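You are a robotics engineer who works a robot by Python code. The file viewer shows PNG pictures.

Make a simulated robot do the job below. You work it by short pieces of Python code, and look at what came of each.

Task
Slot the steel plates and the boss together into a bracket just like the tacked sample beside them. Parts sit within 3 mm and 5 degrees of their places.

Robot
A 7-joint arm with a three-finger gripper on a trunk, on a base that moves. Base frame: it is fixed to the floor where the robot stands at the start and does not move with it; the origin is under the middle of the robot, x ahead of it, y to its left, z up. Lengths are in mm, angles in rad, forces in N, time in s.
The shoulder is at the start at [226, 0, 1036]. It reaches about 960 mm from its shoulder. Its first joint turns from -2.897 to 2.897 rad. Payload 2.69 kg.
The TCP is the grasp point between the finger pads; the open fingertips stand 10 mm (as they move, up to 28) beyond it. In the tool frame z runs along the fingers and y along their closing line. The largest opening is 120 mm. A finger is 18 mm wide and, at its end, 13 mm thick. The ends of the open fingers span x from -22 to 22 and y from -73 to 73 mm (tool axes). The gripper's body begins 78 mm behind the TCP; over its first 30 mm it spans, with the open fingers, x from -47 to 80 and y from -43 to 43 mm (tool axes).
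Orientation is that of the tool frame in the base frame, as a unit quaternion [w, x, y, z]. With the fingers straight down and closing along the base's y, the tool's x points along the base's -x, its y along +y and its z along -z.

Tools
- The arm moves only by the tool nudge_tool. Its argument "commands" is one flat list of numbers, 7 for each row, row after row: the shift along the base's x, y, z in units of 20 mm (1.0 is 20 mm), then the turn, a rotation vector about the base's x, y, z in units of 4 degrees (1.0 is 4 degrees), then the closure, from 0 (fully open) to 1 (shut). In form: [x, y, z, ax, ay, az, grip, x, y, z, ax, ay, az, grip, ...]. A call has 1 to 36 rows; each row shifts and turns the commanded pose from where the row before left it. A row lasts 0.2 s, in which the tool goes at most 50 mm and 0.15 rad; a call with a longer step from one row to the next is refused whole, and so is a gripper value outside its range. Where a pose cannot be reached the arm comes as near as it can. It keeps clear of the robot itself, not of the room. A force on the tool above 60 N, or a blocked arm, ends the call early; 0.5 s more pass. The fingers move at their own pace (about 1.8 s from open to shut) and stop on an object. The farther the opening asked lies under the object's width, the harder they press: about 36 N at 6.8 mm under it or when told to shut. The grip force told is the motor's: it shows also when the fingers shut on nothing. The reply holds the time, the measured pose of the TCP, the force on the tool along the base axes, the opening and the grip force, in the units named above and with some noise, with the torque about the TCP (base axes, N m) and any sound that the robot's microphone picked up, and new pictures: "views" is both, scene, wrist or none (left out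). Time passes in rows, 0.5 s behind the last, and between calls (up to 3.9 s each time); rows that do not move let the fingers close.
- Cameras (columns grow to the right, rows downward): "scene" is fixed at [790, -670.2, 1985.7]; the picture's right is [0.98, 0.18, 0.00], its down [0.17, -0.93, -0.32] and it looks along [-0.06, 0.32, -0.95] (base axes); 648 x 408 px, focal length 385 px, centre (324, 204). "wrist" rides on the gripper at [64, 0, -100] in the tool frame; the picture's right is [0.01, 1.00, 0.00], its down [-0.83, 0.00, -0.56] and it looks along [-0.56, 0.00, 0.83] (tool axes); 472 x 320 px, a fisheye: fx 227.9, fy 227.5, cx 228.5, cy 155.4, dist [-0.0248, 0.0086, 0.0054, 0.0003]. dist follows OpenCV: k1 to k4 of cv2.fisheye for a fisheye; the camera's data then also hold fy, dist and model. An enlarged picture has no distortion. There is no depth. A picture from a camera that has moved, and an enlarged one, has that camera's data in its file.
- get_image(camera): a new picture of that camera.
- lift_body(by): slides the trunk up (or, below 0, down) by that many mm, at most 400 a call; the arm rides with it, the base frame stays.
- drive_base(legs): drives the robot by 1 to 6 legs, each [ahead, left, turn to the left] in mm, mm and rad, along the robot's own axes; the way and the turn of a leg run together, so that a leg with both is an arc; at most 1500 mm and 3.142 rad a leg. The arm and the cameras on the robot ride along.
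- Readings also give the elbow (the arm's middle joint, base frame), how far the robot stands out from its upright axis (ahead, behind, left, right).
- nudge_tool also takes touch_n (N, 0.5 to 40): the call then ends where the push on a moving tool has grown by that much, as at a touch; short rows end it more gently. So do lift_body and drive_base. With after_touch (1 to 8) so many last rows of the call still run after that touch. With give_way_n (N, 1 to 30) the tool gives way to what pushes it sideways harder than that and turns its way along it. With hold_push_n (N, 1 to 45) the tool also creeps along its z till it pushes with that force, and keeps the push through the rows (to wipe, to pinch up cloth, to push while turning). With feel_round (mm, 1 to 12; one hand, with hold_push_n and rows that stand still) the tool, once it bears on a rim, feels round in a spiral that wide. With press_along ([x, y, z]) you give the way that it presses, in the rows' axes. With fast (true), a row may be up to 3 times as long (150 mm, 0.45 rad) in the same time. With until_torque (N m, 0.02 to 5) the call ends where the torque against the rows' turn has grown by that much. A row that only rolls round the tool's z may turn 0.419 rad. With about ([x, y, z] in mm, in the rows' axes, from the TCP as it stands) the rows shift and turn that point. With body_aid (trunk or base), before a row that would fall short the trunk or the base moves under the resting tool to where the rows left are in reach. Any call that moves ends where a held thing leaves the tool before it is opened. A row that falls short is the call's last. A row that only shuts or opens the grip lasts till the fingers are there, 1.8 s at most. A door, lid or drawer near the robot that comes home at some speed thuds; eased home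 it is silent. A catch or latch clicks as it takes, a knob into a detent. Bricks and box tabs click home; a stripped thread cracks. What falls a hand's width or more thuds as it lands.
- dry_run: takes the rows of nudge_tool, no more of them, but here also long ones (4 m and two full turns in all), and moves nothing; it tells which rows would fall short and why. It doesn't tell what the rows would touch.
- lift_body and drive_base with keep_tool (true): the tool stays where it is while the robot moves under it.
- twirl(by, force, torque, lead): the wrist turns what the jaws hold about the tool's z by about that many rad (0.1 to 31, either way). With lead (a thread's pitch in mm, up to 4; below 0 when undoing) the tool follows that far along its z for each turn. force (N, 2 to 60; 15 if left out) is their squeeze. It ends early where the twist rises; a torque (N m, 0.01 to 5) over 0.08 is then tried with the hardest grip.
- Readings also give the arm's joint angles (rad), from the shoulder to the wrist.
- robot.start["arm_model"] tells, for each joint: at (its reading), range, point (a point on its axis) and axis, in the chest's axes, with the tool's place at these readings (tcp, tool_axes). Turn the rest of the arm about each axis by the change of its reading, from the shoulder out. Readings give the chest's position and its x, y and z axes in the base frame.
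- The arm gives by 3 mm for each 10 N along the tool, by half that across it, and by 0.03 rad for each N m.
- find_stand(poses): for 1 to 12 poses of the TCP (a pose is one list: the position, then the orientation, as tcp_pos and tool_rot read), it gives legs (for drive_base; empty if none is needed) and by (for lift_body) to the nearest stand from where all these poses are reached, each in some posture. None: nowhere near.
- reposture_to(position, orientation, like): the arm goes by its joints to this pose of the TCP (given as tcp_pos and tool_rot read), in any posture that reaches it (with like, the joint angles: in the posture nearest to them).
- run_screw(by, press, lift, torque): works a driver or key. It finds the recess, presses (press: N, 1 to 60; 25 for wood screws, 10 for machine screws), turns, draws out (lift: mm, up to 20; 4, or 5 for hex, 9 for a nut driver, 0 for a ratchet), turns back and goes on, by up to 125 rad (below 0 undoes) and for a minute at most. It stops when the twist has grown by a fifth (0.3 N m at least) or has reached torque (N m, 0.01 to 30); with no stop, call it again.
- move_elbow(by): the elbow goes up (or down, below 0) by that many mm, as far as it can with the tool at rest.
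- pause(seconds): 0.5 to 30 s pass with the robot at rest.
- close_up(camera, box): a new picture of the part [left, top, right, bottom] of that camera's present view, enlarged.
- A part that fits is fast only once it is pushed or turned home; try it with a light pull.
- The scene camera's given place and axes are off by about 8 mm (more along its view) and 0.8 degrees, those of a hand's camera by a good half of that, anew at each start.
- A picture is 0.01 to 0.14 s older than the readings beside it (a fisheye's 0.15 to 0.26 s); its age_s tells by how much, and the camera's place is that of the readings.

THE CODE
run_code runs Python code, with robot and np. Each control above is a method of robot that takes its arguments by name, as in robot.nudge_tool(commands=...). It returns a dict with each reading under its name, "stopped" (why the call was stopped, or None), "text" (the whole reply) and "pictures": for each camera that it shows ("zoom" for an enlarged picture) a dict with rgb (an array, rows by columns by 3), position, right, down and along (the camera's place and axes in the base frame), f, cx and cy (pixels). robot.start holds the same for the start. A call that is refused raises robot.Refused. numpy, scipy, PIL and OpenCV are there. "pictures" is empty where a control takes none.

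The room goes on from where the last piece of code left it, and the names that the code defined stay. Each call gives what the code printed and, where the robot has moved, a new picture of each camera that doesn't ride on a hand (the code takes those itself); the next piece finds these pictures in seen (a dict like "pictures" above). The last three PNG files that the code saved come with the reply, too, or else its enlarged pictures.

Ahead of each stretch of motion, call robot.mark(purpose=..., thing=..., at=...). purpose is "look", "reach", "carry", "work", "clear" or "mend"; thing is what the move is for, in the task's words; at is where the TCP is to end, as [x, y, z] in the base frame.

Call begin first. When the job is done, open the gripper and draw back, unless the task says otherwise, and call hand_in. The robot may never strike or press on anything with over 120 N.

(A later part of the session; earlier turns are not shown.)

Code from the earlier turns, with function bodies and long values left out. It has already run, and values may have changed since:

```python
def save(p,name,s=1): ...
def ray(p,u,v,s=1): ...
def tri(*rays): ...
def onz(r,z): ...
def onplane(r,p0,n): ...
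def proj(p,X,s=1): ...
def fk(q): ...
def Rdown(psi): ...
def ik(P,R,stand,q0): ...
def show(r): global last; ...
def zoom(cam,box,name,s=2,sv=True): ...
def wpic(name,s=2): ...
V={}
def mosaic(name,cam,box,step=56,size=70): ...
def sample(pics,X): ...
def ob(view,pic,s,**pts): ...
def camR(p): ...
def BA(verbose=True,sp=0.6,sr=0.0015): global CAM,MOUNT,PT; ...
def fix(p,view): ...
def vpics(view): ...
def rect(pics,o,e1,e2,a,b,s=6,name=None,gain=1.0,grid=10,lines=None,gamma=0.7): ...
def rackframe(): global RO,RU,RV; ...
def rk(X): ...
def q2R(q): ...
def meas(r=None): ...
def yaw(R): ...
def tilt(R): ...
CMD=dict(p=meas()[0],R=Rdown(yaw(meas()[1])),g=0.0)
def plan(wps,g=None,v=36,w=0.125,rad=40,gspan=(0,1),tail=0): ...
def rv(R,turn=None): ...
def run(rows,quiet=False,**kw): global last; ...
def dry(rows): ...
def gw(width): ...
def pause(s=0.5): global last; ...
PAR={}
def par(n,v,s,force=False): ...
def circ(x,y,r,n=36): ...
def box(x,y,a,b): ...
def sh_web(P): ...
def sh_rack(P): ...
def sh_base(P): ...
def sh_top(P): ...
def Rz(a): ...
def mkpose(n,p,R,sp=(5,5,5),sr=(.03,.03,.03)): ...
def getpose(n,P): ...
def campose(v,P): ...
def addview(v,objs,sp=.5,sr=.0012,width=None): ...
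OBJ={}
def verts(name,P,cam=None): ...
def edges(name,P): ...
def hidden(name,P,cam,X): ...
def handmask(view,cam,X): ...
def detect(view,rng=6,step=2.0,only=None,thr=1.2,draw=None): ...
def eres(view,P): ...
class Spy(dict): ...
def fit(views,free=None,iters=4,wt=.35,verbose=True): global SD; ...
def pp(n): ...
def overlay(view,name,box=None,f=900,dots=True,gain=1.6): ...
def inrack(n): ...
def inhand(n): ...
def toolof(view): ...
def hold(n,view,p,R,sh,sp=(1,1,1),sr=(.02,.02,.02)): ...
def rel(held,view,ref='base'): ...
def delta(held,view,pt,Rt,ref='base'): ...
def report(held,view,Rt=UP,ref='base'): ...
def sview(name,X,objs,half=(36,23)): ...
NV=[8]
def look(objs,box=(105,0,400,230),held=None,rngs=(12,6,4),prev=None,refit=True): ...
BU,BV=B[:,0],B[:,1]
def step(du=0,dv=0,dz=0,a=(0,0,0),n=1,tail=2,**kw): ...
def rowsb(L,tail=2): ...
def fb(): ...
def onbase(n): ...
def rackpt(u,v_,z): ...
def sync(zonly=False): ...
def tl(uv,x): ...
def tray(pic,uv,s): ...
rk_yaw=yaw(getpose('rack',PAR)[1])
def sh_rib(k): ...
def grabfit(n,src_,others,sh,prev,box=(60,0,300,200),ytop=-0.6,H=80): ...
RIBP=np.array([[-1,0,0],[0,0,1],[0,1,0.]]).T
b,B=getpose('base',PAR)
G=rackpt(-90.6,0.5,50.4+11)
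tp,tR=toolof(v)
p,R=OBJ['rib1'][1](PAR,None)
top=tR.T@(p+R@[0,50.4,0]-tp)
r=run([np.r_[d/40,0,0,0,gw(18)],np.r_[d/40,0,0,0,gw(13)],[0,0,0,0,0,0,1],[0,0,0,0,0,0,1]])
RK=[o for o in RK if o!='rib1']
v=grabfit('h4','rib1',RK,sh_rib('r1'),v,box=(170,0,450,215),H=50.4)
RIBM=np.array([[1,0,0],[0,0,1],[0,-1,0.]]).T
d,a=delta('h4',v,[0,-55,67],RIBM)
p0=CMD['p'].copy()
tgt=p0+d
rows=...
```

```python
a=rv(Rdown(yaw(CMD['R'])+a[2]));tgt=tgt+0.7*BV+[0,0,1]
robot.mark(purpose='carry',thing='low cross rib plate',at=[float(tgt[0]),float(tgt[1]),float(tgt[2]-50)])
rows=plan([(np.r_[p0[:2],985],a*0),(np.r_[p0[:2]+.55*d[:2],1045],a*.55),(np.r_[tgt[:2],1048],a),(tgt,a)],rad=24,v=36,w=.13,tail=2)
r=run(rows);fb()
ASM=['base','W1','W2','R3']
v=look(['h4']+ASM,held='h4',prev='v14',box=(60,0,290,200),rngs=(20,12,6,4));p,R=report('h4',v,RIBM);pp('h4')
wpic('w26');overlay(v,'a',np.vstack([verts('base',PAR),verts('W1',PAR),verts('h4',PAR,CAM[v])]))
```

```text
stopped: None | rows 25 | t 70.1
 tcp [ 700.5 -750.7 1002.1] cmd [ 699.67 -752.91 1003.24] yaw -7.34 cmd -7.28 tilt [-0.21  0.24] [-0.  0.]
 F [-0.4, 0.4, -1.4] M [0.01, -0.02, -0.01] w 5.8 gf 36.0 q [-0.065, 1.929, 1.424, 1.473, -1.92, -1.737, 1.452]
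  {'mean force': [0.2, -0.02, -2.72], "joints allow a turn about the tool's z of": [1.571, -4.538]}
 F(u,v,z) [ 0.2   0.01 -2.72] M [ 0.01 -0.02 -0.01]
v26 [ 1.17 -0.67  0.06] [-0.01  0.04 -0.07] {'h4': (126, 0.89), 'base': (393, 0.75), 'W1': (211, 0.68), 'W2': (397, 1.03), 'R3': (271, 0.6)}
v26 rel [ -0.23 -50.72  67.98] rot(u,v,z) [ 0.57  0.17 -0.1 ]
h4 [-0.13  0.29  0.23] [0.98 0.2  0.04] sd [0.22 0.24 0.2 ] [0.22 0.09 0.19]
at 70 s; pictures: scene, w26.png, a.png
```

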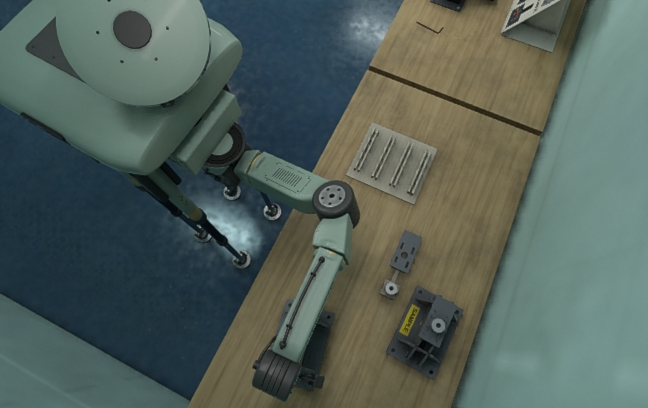

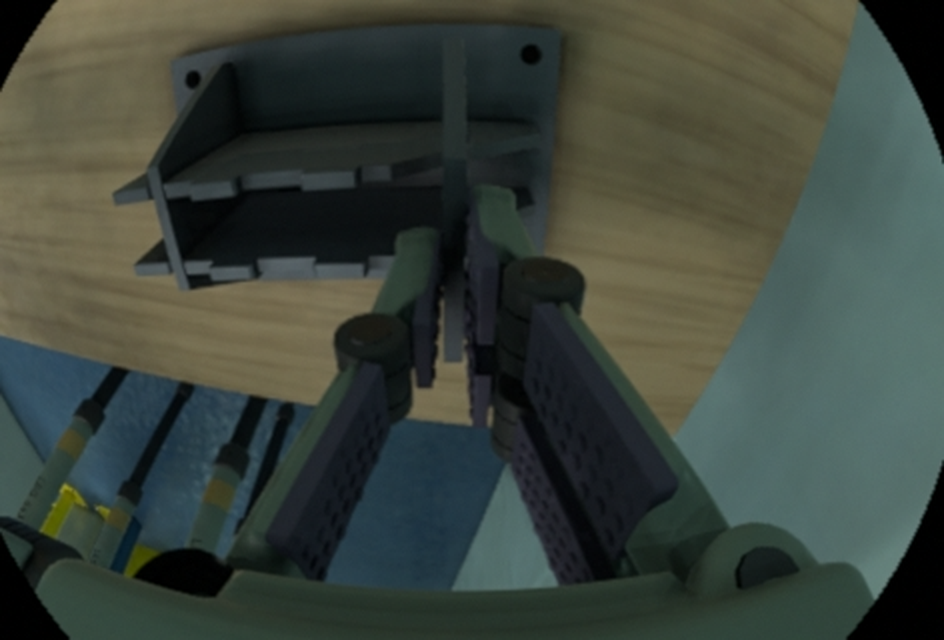

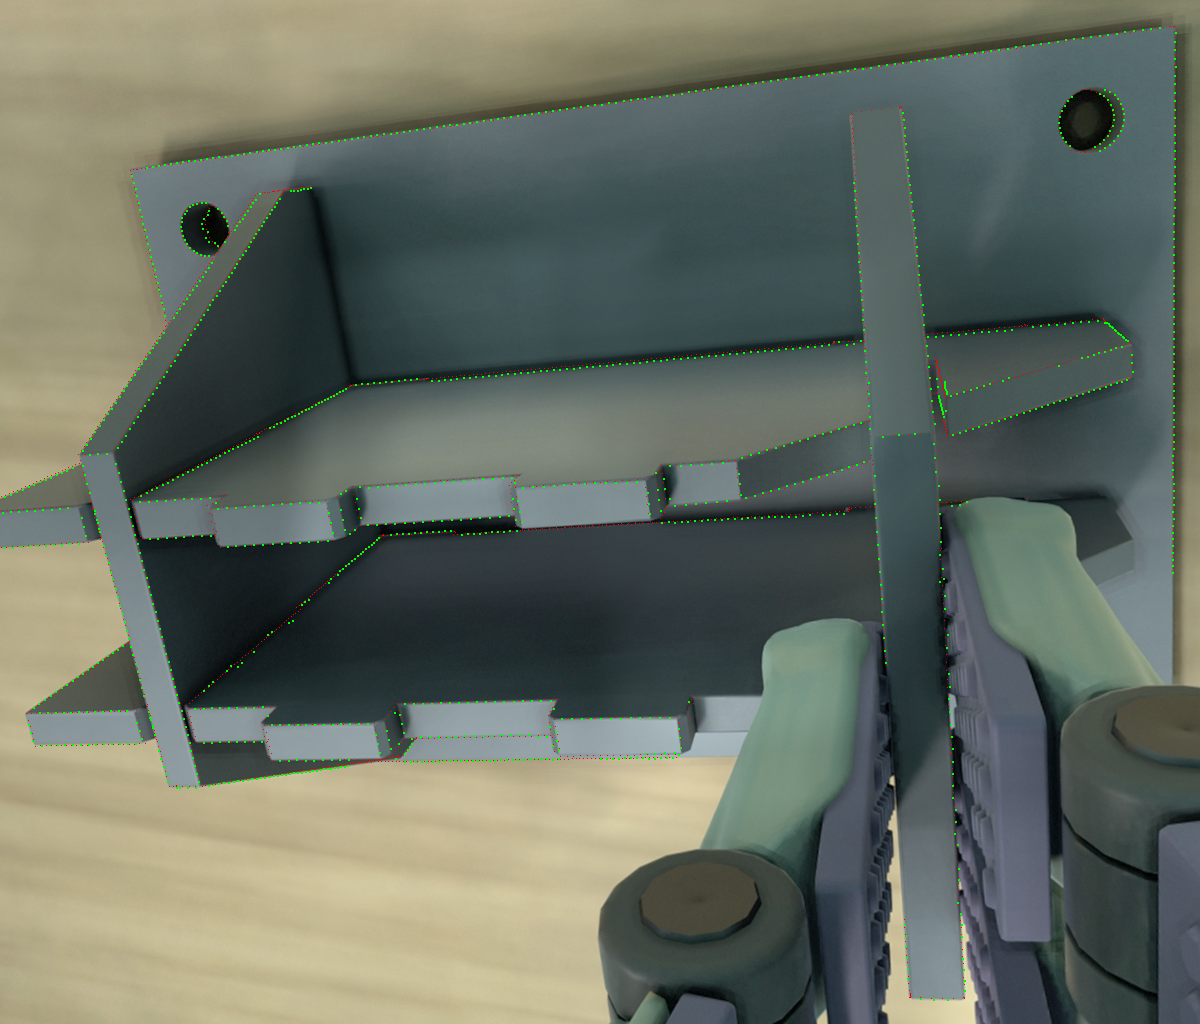

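```python
for rng in(4,):
    detect(v,rng);fit([v],free=lambda k:k.startswith((v+'.','h4.','W1.','W2.','R3.')))
pp('W1');pp('W2');pp('R3');p,R=report('h4',v,RIBM)
d,a=delta('h4',v,[0,-54.8,p[2]],RIBM);print(d,a);sync()
rows=[np.r_[d/40+[0,0,-1/20],a/8,1]]*2+[np.r_[0,0,dz/20,0,0,0,1] for dz in(-4,-4,-2)]+[np.r_[np.zeros(6),1]]*2
r=run(rows,touch_n=5);fb()
v=look(['h4']+ASM,held='h4',prev=v,box=(50,0,290,200),rngs=(14,6,4));p,R=report('h4',v,RIBM);pp('h4')
zoom('wrist',[190,40,280,130],'f1')
```

```text
v26 [ 0.56 -0.64  0.06] [-0.02 -0.07 -0.05] {'h4': (131, 0.86), 'base': (393, 0.28), 'W1': (211, 0.26), 'W2': (397, 0.22), 'R3': (271, 0.22)}
W1 [-0.04  0.03 -0.5 ] [-0.02 -0.03 -0.01] sd [0.2  0.18 0.12] [0.12 0.07 0.09]
W2 [ 0.15  0.02 -0.1 ] [-0.09  0.12  0.02] sd [0.12 0.15 0.07] [0.1  0.05 0.09]
R3 [ 0.38 -0.7   0.05] [-0.11  0.08 -0.24] sd [0.18 0.34 0.31] [0.22 0.16 0.17]
v26 rel [ -0.55 -50.86  67.73] rot(u,v,z) [ 0.47  0.05 -0.04]
[ 0.06 -3.49 -0.  ] [-0.47  0.01  0.04]
stopped: None | rows 7 | t 71.7
 tcp [ 701.2 -756.   991.3] cmd [ 700.56 -754.19  990.1 ] yaw -7.22 cmd -7.30 tilt [-0.69  0.04] [-0.68  0.25]
 F [-0.5, 0.0, -1.8] M [-0.03, 0.0, 0.0] w 5.8 gf 35.9 q [-0.061, 1.918, 1.447, 1.48, -1.908, -1.705, 1.452]
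  {'mean force': [0.03, 0.09, -2.54], "joints allow a turn about the tool's z of": [1.571, -4.538]}
 F(u,v,z) [ 0.02  0.09 -2.54] M [-0.03 -0.    0.  ]
v27 [ 0.46 -0.14 -0.04] [ 0.07 -0.07 -0.08] {'h4': (136, 0.91), 'base': (350, 0.24), 'W1': (240, 0.32), 'W2': (405, 0.24), 'R3': (251, 0.22)}
v27 rel [  1.3  -56.68  56.08] rot(u,v,z) [-0.05 -0.08  0.09]
h4 [-0.12  0.14  0.37] [0.81 0.31 0.05] sd [0.23 0.28 0.21] [0.24 0.1  0.2 ]
at 72 s; pictures: scene, f1.png
```

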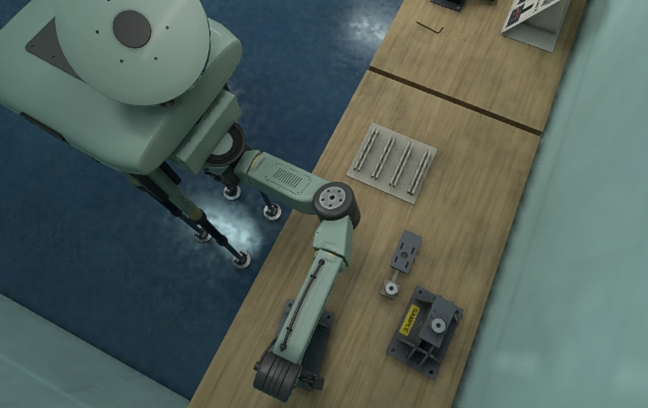

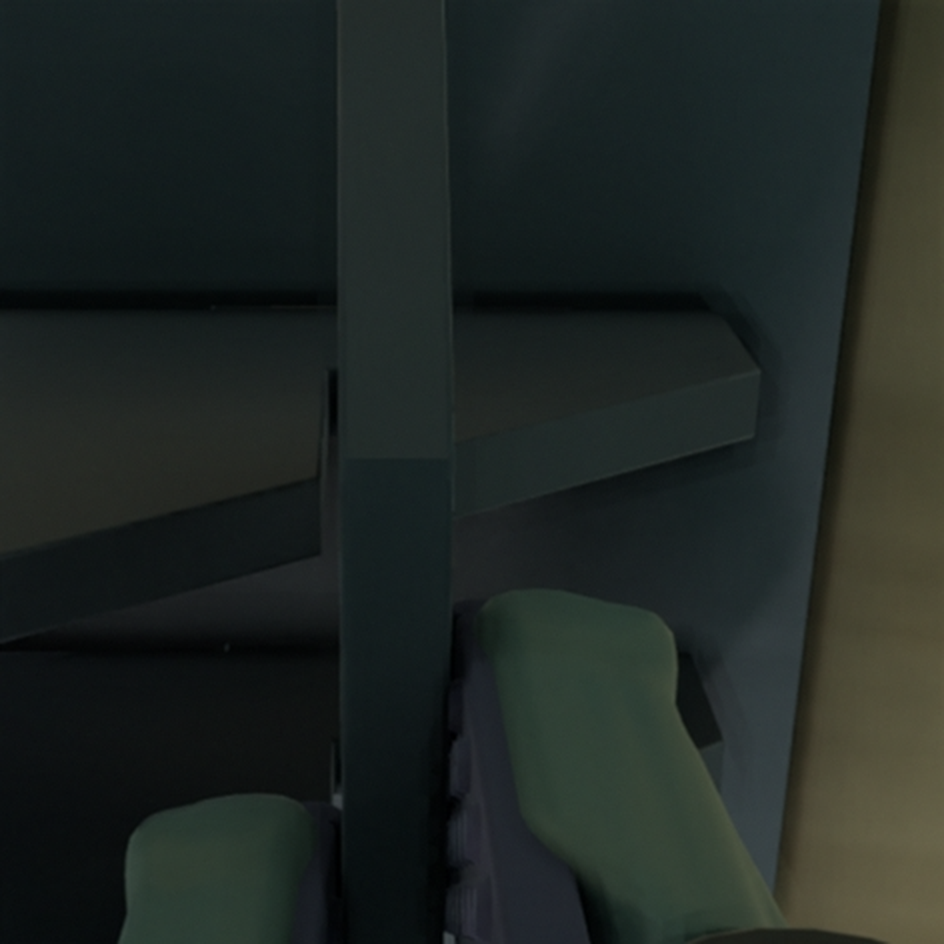

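```python
rows=rowsb([(-0.8,1.2,0),(-0.6,0.9,-0.5),(0,0,-2),(0,0,-3),(0,0,-5),(0,0,-5),(0,0,-3.5)])
r=run(rows,touch_n=5);fb()
v=look(['h4']+ASM,held='h4',prev=v,box=(40,0,290,200),rngs=(14,6,4));p,R=report('h4',v,RIBM);pp('h4')
zoom('wrist',[190,40,280,130],'f1',s=1)
```

```text
stopped: None | rows 9 | t 73.7
 tcp [ 700.8 -752.4  970.3] cmd [ 699.43 -751.93  971.1 ] yaw -7.22 cmd -7.30 tilt [-0.69  0.04] [-0.68  0.25]
 F [0.5, 0.4, -2.8] M [-0.02, -0.01, 0.0] w 5.8 gf 35.8 q [-0.079, 1.888, 1.457, 1.525, -1.883, -1.681, 1.433]
  {'mean force': [-0.04, 0.02, -2.49], "joints allow a turn about the tool's z of": [1.571, -4.538]}
 F(u,v,z) [-0.04  0.01 -2.49] M [-0.02 -0.01  0.  ]
v28 [ 0.34 -0.99  0.24] [ 0.04 -0.05 -0.11] {'h4': (127, 0.64), 'base': (324, 0.29), 'W1': (202, 0.38), 'W2': (419, 0.38), 'R3': (237, 0.19)}
v28 rel [ -0.24 -53.16  35.97] rot(u,v,z) [-0.03 -0.11 -0.01]
h4 [-0.11  0.15  0.31] [0.83 0.2  0.07] sd [0.16 0.27 0.21] [0.24 0.1  0.18]
at 74 s; pictures: scene, f1.png
```

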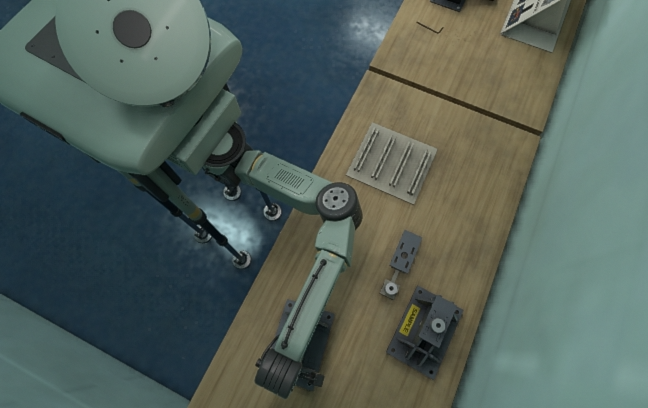

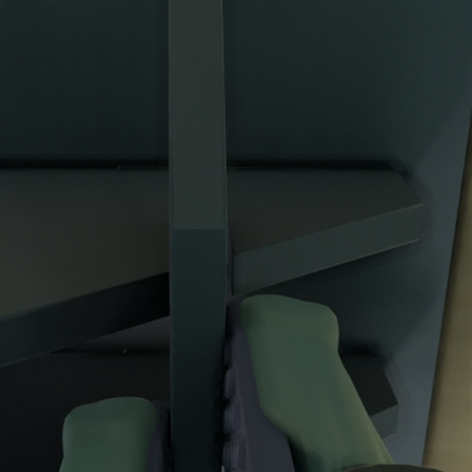

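```python
rows=rowsb([(0,-0.7,-0.5),(0,0,-1.5),(0,0,-2),(0,0,-2),(0,0,-2),(0,0,-3),(0,0,-3),(0,0,-3),(0,0,-1.5)])
r=run(rows,touch_n=5);fb()
v=look(['h4']+ASM,held='h4',prev=v,box=(30,0,290,200),rngs=(14,6,4));p,R=report('h4',v,RIBM);pp('h4')
zoom('wrist',[190,60,280,150],'f1',s=1.5)
```

```text
stopped: None | rows 11 | t 76.1
 tcp [ 700.6 -753.8  953.3] cmd [ 699.35 -752.62  952.6 ] yaw -7.22 cmd -7.30 tilt [-0.79  0.16] [-0.68  0.25]
 F [-0.1, -0.5, -1.9] M [-0.05, -0.01, 0.02] w 5.8 gf 36.2 q [-0.079, 1.871, 1.484, 1.543, -1.868, -1.649, 1.426]
  {'mean force': [-0.51, -0.85, -1.85], "joints allow a turn about the tool's z of": [1.571, -4.538]}
 F(u,v,z) [-0.4  -0.91 -1.85] M [-0.05 -0.02  0.02]
v29 [ 0.8  -1.63 -0.7 ] [ 0.01 -0.    0.07] {'h4': (122, 1.02), 'base': (325, 0.32), 'W1': (169, 0.51), 'W2': (361, 0.3), 'R3': (221, 0.31)}
v29 rel [ -0.17 -54.86  17.75] rot(u,v,z) [-0.1  -0.1   0.06]
h4 [-0.11  0.17  0.39] [0.75 0.25 0.07] sd [0.16 0.27 0.23] [0.27 0.1  0.17]
at 76 s; pictures: scene, f1.png
```

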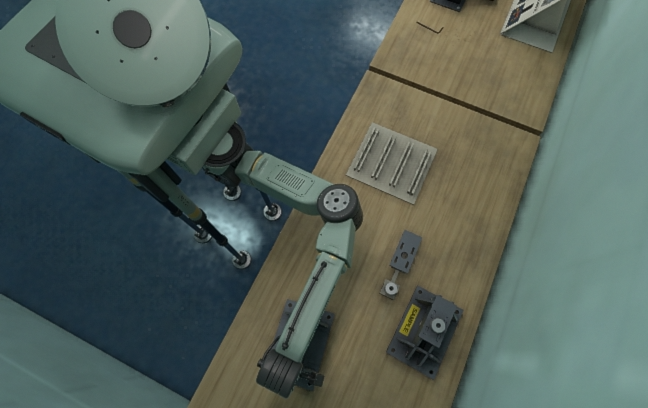

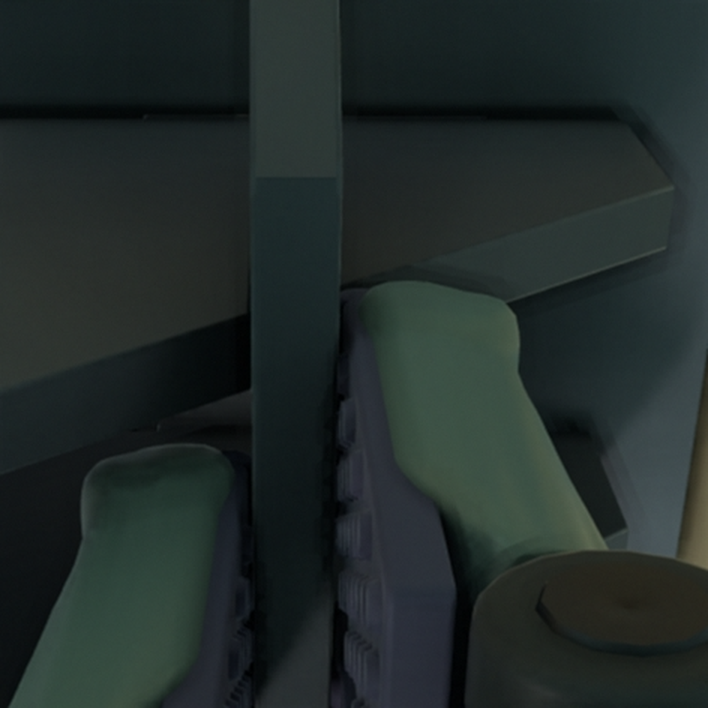

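```python
robot.mark(purpose='clear',thing='low cross rib plate',at=[700,-754,1010])
r=run([[0,0,-1.2/20,0,0,0,1],[0,0,0,0,0,0,gw(12)],[0,0,0,0,0,0,gw(12)],[0,0,0,0,0,0,gw(12)]])
mkpose('R1',[0,-55,0],RIBM,sp=(.5,5,.5),sr=(.02,.02,.02));OBJ['R1']=(sh_rib('r1'),onbase('R1'))
ASM.append('R1')
v=look(ASM,held='R1',prev=v,box=(30,0,290,200),rngs=(10,8,4));pp('R1')
overlay(v,'a',np.vstack([verts('R1',PAR),verts('W2',PAR)]),gain=2.5)
rect(vpics('v2'),getpose('top',PAR)[0],getpose('top',PAR)[1][:,1],getpose('top',PAR)[1][:,0],(-60,100),(-45,45),s=7,name='b',gain=1.6)
print(getpose('top',PAR),getpose('base',PAR))
```

```text
stopped: None | rows 4 | t 77.2
 tcp [ 700.4 -752.8  951.3] cmd [ 699.35 -752.62  951.4 ] yaw -7.22 cmd -7.30 tilt [-0.79  0.16] [-0.68  0.25]
 F [-0.1, 0.5, -0.3] M [-0.04, 0.0, -0.01] w 11.9 gf 0.1 q [-0.082, 1.869, 1.484, 1.548, -1.866, -1.648, 1.424]
  {'mean force': [0.4, 0.33, 0.17], "joints allow a turn about the tool's z of": [1.571, -4.538]}
v30 [-0.28 -0.65 -1.14] [ 0.01 -0.11  0.02] {'base': (331, 0.3), 'W1': (175, 0.41), 'W2': (352, 0.4), 'R3': (221, 0.33), 'R1': (118, 0.47)}
R1 [-0.02 -0.11  0.1 ] [ 0.06 -0.2   0.12] sd [0.23 0.41 0.22] [0.25 0.12 0.21]
(array([ 960.25, -426.02,  884.82]), array([[ 0.96,  0.28,  0.  ],
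       [-0.28,  0.96, -0.  ],
       [-0.  , -0.  ,  1.  ]])) (array([ 708.68, -700.09,  874.8 ]), array([[ 0.99,  0.13,  0.  ],
       [-0.13,  0.99,  0.  ],
       [-0.  , -0.  ,  1.  ]]))
at 77 s; pictures: scene, a.png, b.png
```

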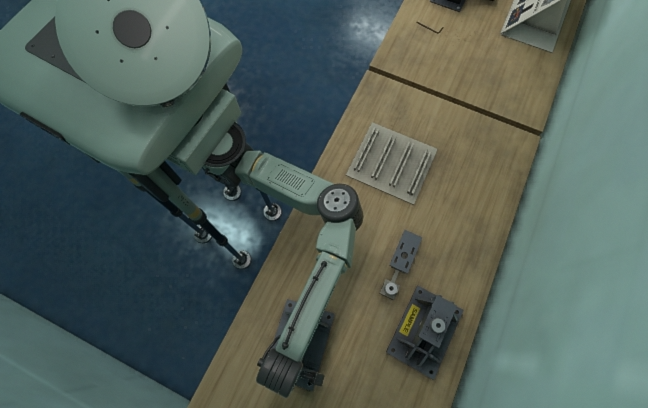

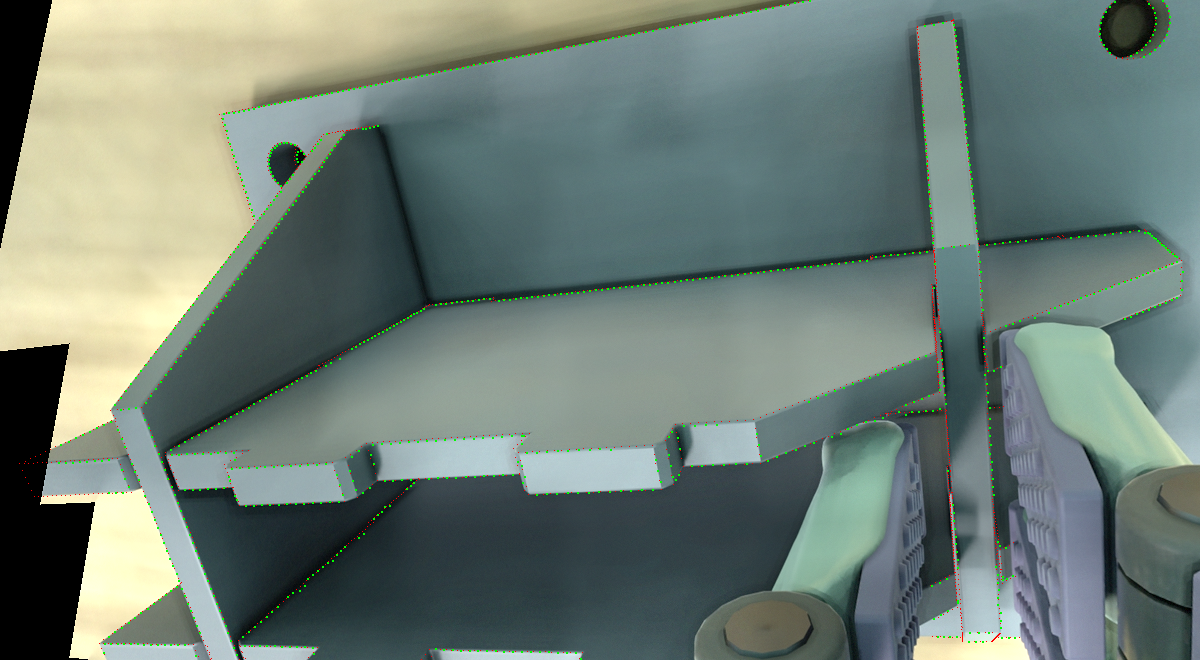

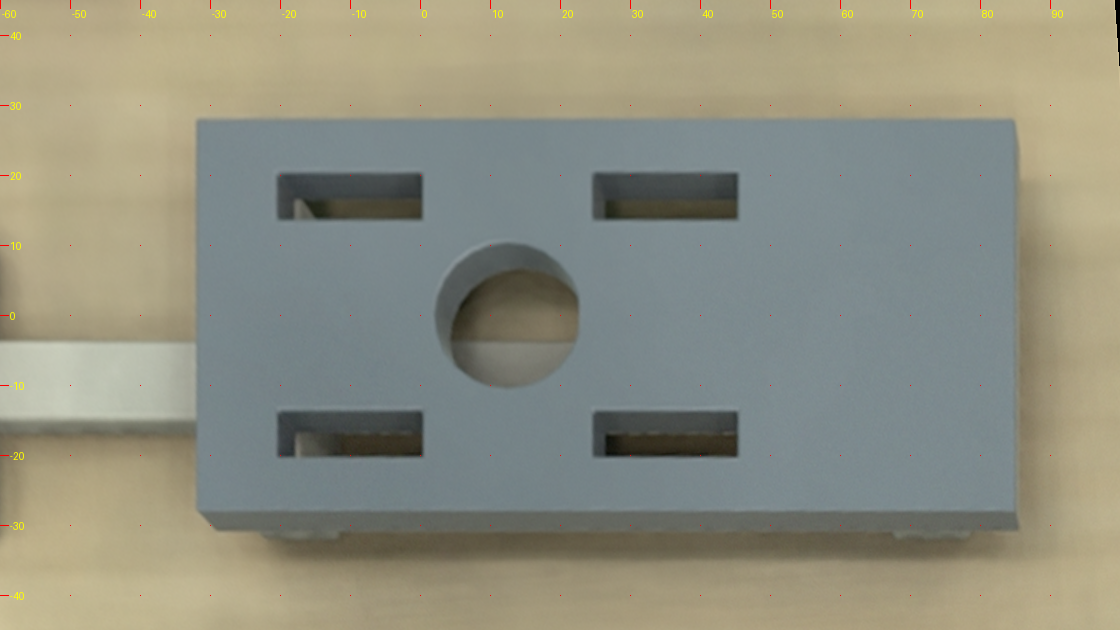

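```python
sync();p0=CMD['p'].copy()
tP,tRm=getpose('top',PAR)
G=tP+tRm@[0,28.5,9.5];a=rv(Rdown(yaw(tRm)+90));print(G,a)
robot.mark(purpose='reach',thing='top plate',at=[float(x) for x in G])
rows=plan([(np.r_[p0[:2],1018],a*0),(np.r_[p0[:2]+.45*(G-p0)[:2],1005],a*.45),(np.r_[G[:2],950],a),(G,a)],g=gw(76),gspan=(.25,.75),rad=24,v=36,w=.13,tail=2)
dry(rows);print(np.round(np.cumsum(rows[:,:6]*[20,20,20,4,4,4],0)[:6]+np.r_[p0,0,0,0],1))
r=run(rows)
wpic('w31')
v=look(['top'],box=(150,30,310,230),rngs=(24,12,6,4),prev='v17')
tp,tR=toolof(v);p,R=OBJ['top'][1](PAR,None);top=tR.T@(p+R@[0,28.5,0]-tp);print(top,np.round(tR.T@R,4).tolist())
overlay(v,'a',verts('top',PAR))
```

```text
[ 968.1  -398.63  894.32] [ 0.77  0.43 81.23]
every row is in reach
[[ 700.4 -752.8  964.4    0.     0.     0. ]
 [ 700.4 -752.8  990.7    0.     0.     0. ]
 [ 710.3 -739.7 1016.2    0.     0.     3. ]
 [ 730.9 -712.5 1014.7    0.1    0.     9.2]
 [ 751.4 -685.4 1012.5    0.1    0.1   15.5]
 [ 771.9 -658.2 1010.3    0.2    0.1   21.7]]
stopped: None | rows 20 | t 81.3
 tcp [ 968.3 -398.8  896.3] cmd [ 968.1  -398.63  894.32] yaw 74.06 cmd 74.01 tilt [0.11 0.23] [-0. -0.]
 F [0.3, 0.4, -0.2] M [-0.03, -0.01, -0.01] w 76.1 gf 0.1 q [-0.934, 1.819, 1.567, 1.609, -1.82, -1.567, 0.82]
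  {'mean force': [-0.01, -0.17, -0.51], "joints allow a turn about the tool's z of": [2.094, -3.84]}
v31 [ 0.39  0.16 -0.44] [0.03 0.02 0.04] {'top': (527, 0.39)}
[ 1.63 -2.17 10.12] [[-0.0087, 1.0, 0.0019], [1.0, 0.0087, 0.0004], [0.0004, 0.0019, -1.0]]
at 81 s; pictures: scene, w31.png, a.png
```

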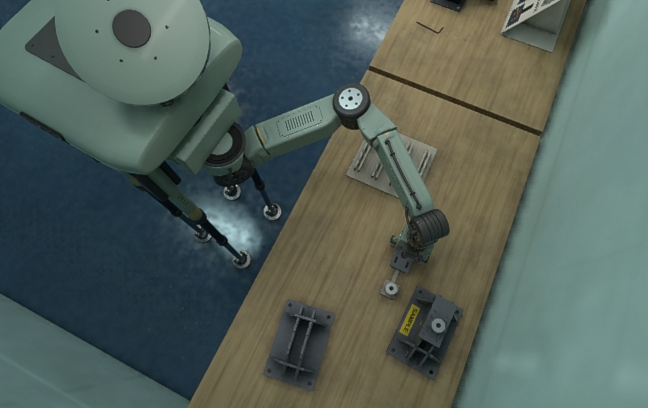

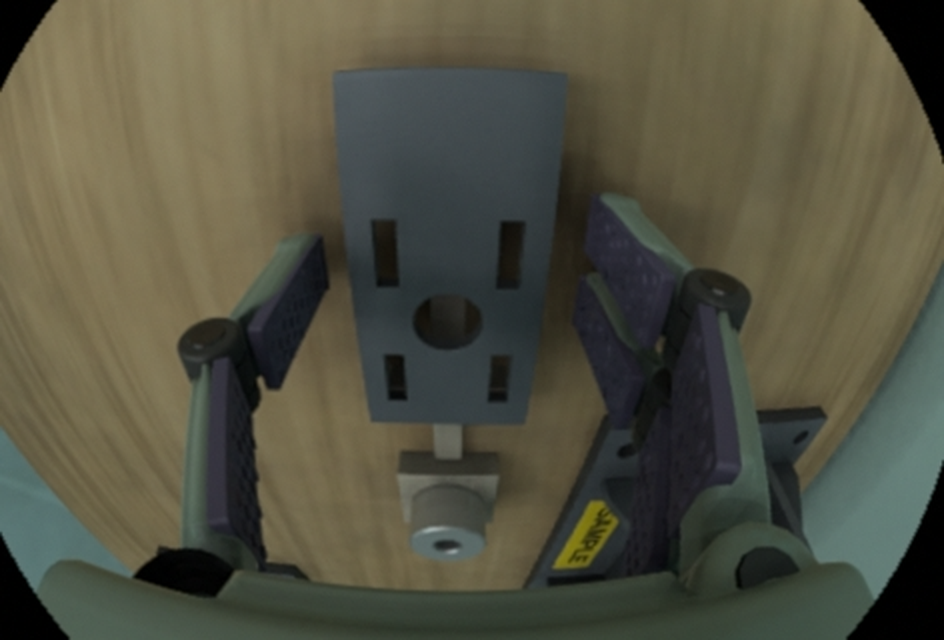

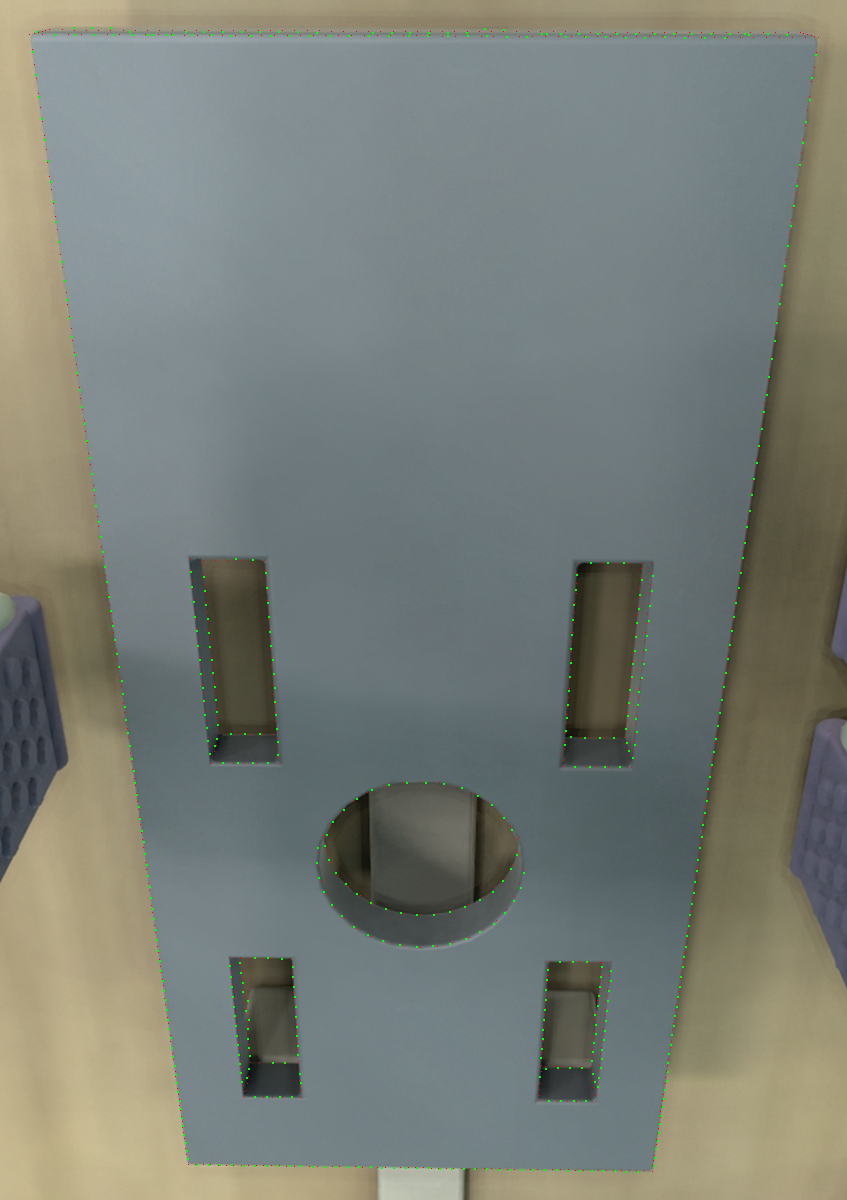

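```python
mosaic(v,'wrist',[190,215,260,285]);vb=v;save(V[v]['pics'][-1],'b.png',2)
d=tR@((top-[3.7,-0.6,6.5])*[.6,.6,.9]);print(d);sync()
r=run([np.r_[d/40,0,0,0,gw(70)],np.r_[d/40,0,0,0,gw(64)],[0,0,0,0,0,0,gw(44)],[0,0,0,0,0,0,gw(44)],[0,0,0,0,0,0,gw(44)]])
prev=v;v=f'v{NV[0]}';NV[0]+=1;mosaic(v,'wrist',[150,20,310,230]);addview(v,['top'],sp=1,sr=.002);CAM[v]=campose(v,PAR)
p,R=OBJ['top'][1](PAR,None);hold('h5',v,p,R,sh_top,sp=(3,3,3),sr=(.03,.03,.03));V[v]['objs']=['h5']
for rng in(24,12,6,4): detect(v,rng);fit([v],free=lambda k:k.startswith('h5.'),verbose=rng==4)
pp('h5');h=getpose('h5',PAR);print(h[0]+h[1]@[0,28.5,0],np.round(h[1],4).tolist())
wpic('w32')
```

```text
[-1.24 -0.94 -3.26]
stopped: None | rows 5 | t 83.4
 tcp [ 967.6 -400.   893.4] cmd [ 967.06 -399.74  893.04] yaw 74.06 cmd 74.06 tilt [0.11 0.23] [0.11 0.23]
 F [1.2, 0.0, 0.0] M [0.09, -0.04, -0.02] w 55.7 gf 36.2 q [-0.932, 1.813, 1.571, 1.62, -1.813, -1.562, 0.812]
  {'mean force': [-0.16, -0.15, 0.04], "joints allow a turn about the tool's z of": [2.094, -3.84]}
v32 [0. 0. 0.] [0. 0. 0.] {'h5': (402, 0.41)}
h5 [1.  0.2 0.3] [-0.05 -0.14 -0.04] sd [0.03 0.06 0.06] [0.08 0.18 0.03]
[ 3.93 -0.52  6.46] [[-0.0079, 1.0, 0.0033], [1.0, 0.0079, -0.0001], [-0.0001, 0.0033, -1.0]]
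at 83 s; pictures: scene, b.png, w32.png
```

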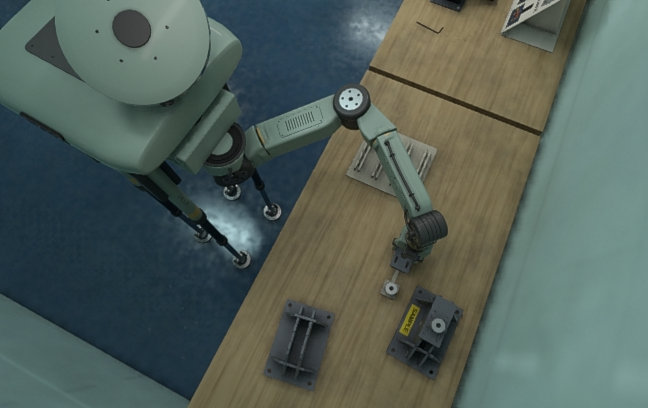

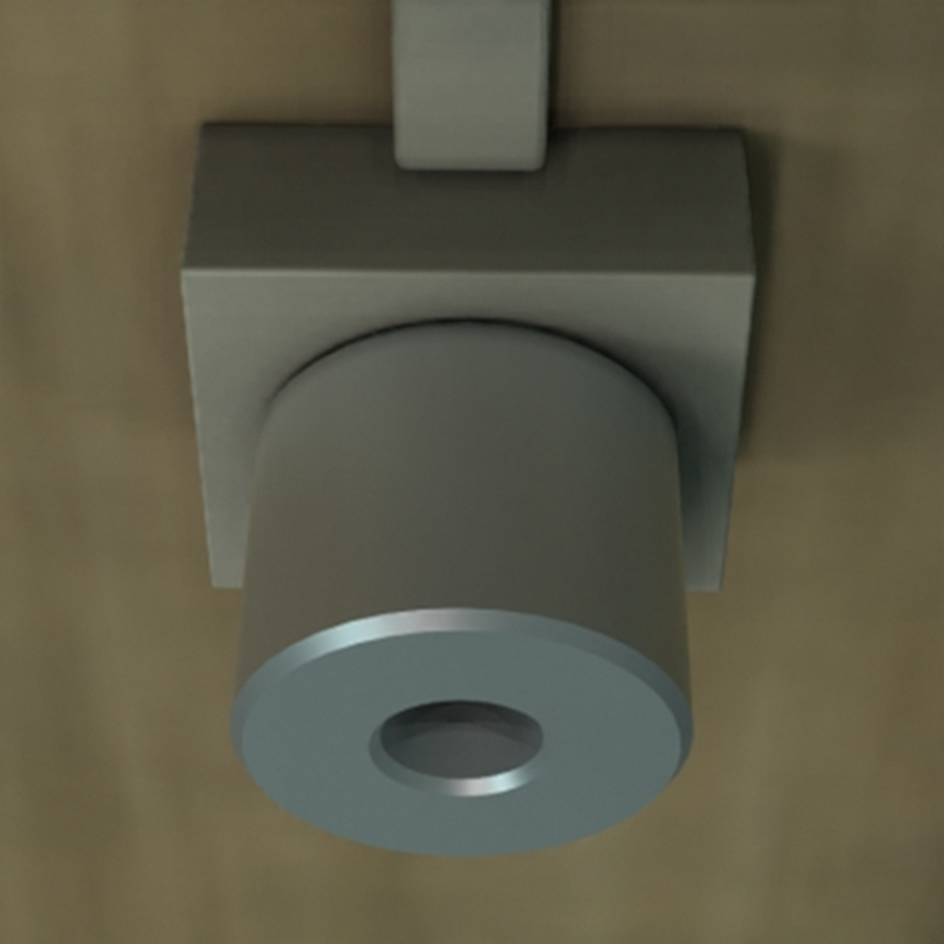

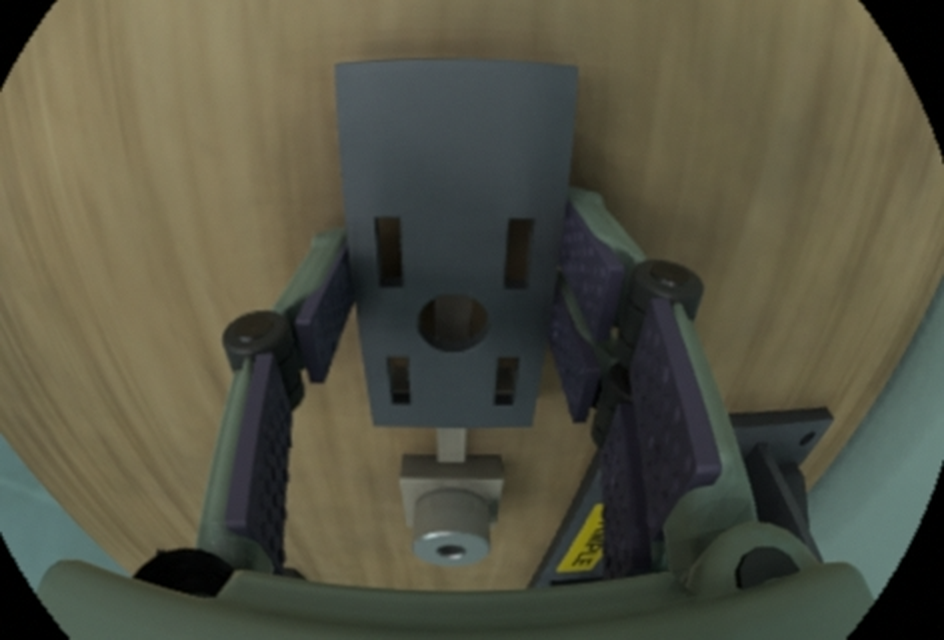

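```python
sview('S32',b+B@[0,0,40],ASM,half=(60,48))
sv=dict(PAR)
for rng in(6,4): detect('S32',rng);fit(['S32'],free=lambda k:k.startswith(('W1.','W2.','R1.','R3.','base.p0','base.p1','base.r2')),verbose=rng==4)
for n in ASM: pp(n)
overlay('S32','a',verts('base',PAR),gain=2,dots=False);PAR.update(sv)
d,a=delta('h5',v,[-0.3,0,99],np.eye(3));print(d,a)
sync();p0=CMD['p'].copy();tgt=p0+d
robot.mark(purpose='carry',thing='top plate',at=[float(tgt[0]),float(tgt[1]),float(tgt[2]-13)])
rows=plan([(np.r_[p0[:2],955],a*0),(np.r_[p0[:2]+.5*d[:2],1010],a*.6),(np.r_[tgt[:2],1012],a),(tgt,a)],rad=22,v=32,w=.13,tail=2)
print(np.round(np.cumsum(rows[:,:6]*[20,20,20,4,4,4],0)[:,:3]+p0,1))
r=run(rows);fb()
v=look(['h5']+ASM,held='h5',prev='v14',box=(120,0,340,230),rngs=(20,12,6,4));p,R=report('h5',v,np.eye(3));pp('h5')
wpic('w33');overlay(v,'b',np.vstack([verts('base',PAR),verts('W1',PAR),verts('h5',PAR,CAM[v])]))
```

```text
S32 [0. 0. 0.] [0. 0. 0.] {'base': (354, 0.06), 'W1': (257, 0.2), 'W2': (246, 0.12), 'R3': (201, 0.3), 'R1': (169, 0.19)}
base [-0.89  0.03 -0.3 ] [-0.    0.   -0.08] sd [0.14 0.13 0.  ] [0.   0.   0.09]
W1 [ 0.02  0.01 -0.31] [ 0.14 -0.01 -0.  ] sd [0.38 0.2  0.25] [0.21 0.1  0.11]
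W2 [ 0.04 -0.    0.11] [-0.    0.03 -0.  ] sd [0.38 0.2  0.23] [0.19 0.1  0.11]
R3 [ 0.01 -0.61 -0.19] [ 0.33  0.2  -0.1 ] sd [0.47 4.64 0.33] [0.34 0.22 0.77]
R1 [ 0.    0.01 -0.04] [ 0.   -0.19 -0.01] sd [0.47 3.98 0.39] [0.54 0.24 0.95]
[-256.95 -273.3    88.7 ] [0.08 0.12 8.82]
[[ 967.6 -400.   905. ]
 [ 967.6 -400.   928.2]
 [ 961.  -407.   955.5]
 [ 941.8 -427.4  966. ]
 [ 922.  -448.5  974.5]
 [ 902.2 -469.6  983. ]
 [ 882.3 -490.7  991.5]
 [ 862.5 -511.8 1000. ]
 [ 842.5 -533.  1007.6]
 [ 822.  -554.9 1010.3]
 [ 801.3 -576.9 1010.6]
 [ 780.7 -598.8 1010.9]
 [ 760.  -620.8 1011.2]
 [ 739.4 -642.8 1011.6]
 [ 718.8 -664.7 1010.8]
 [ 710.7 -673.3  993.7]
 [ 710.7 -673.3  982.1]
 [ 710.7 -673.3  982.1]
 [ 710.7 -673.3  982.1]]
stopped: None | rows 19 | t 87.3
 tcp [ 710.5 -672.9  978.7] cmd [ 710.65 -673.3   982.1 ] yaw 82.78 cmd 82.88 tilt [0.43 0.38] [0.15 0.37]
 F [0.0, 0.4, -2.6] M [-0.02, -0.02, 0.02] w 55.7 gf 36.1 q [-0.304, 1.934, 1.405, 1.749, -1.965, -1.665, -0.148]
  {'mean force': [-0.06, -0.35, -2.85], "joints allow a turn about the tool's z of": [3.142, -2.967]}
 F(u,v,z) [-0.02 -0.35 -2.85] M [-0.02 -0.02  0.02]
v33 [-1.29  0.42 -0.68] [ 0.1  -0.05 -0.05] {'h5': (348, 0.39), 'base': (358, 0.42), 'W1': (81, 1.76), 'W2': (86, 0.59), 'R3': (160, 0.67), 'R1': (40, 0.82)}
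v33 rel [-2.19 -0.1  96.64] rot(u,v,z) [ 0.26  0.1  -0.1 ]
h5 [1.03 0.18 0.32] [-0.07 -0.09 -0.04] sd [0.03 0.07 0.07] [0.08 0.19 0.04]
at 87 s; pictures: scene, a.png, w33.png, b.png
```

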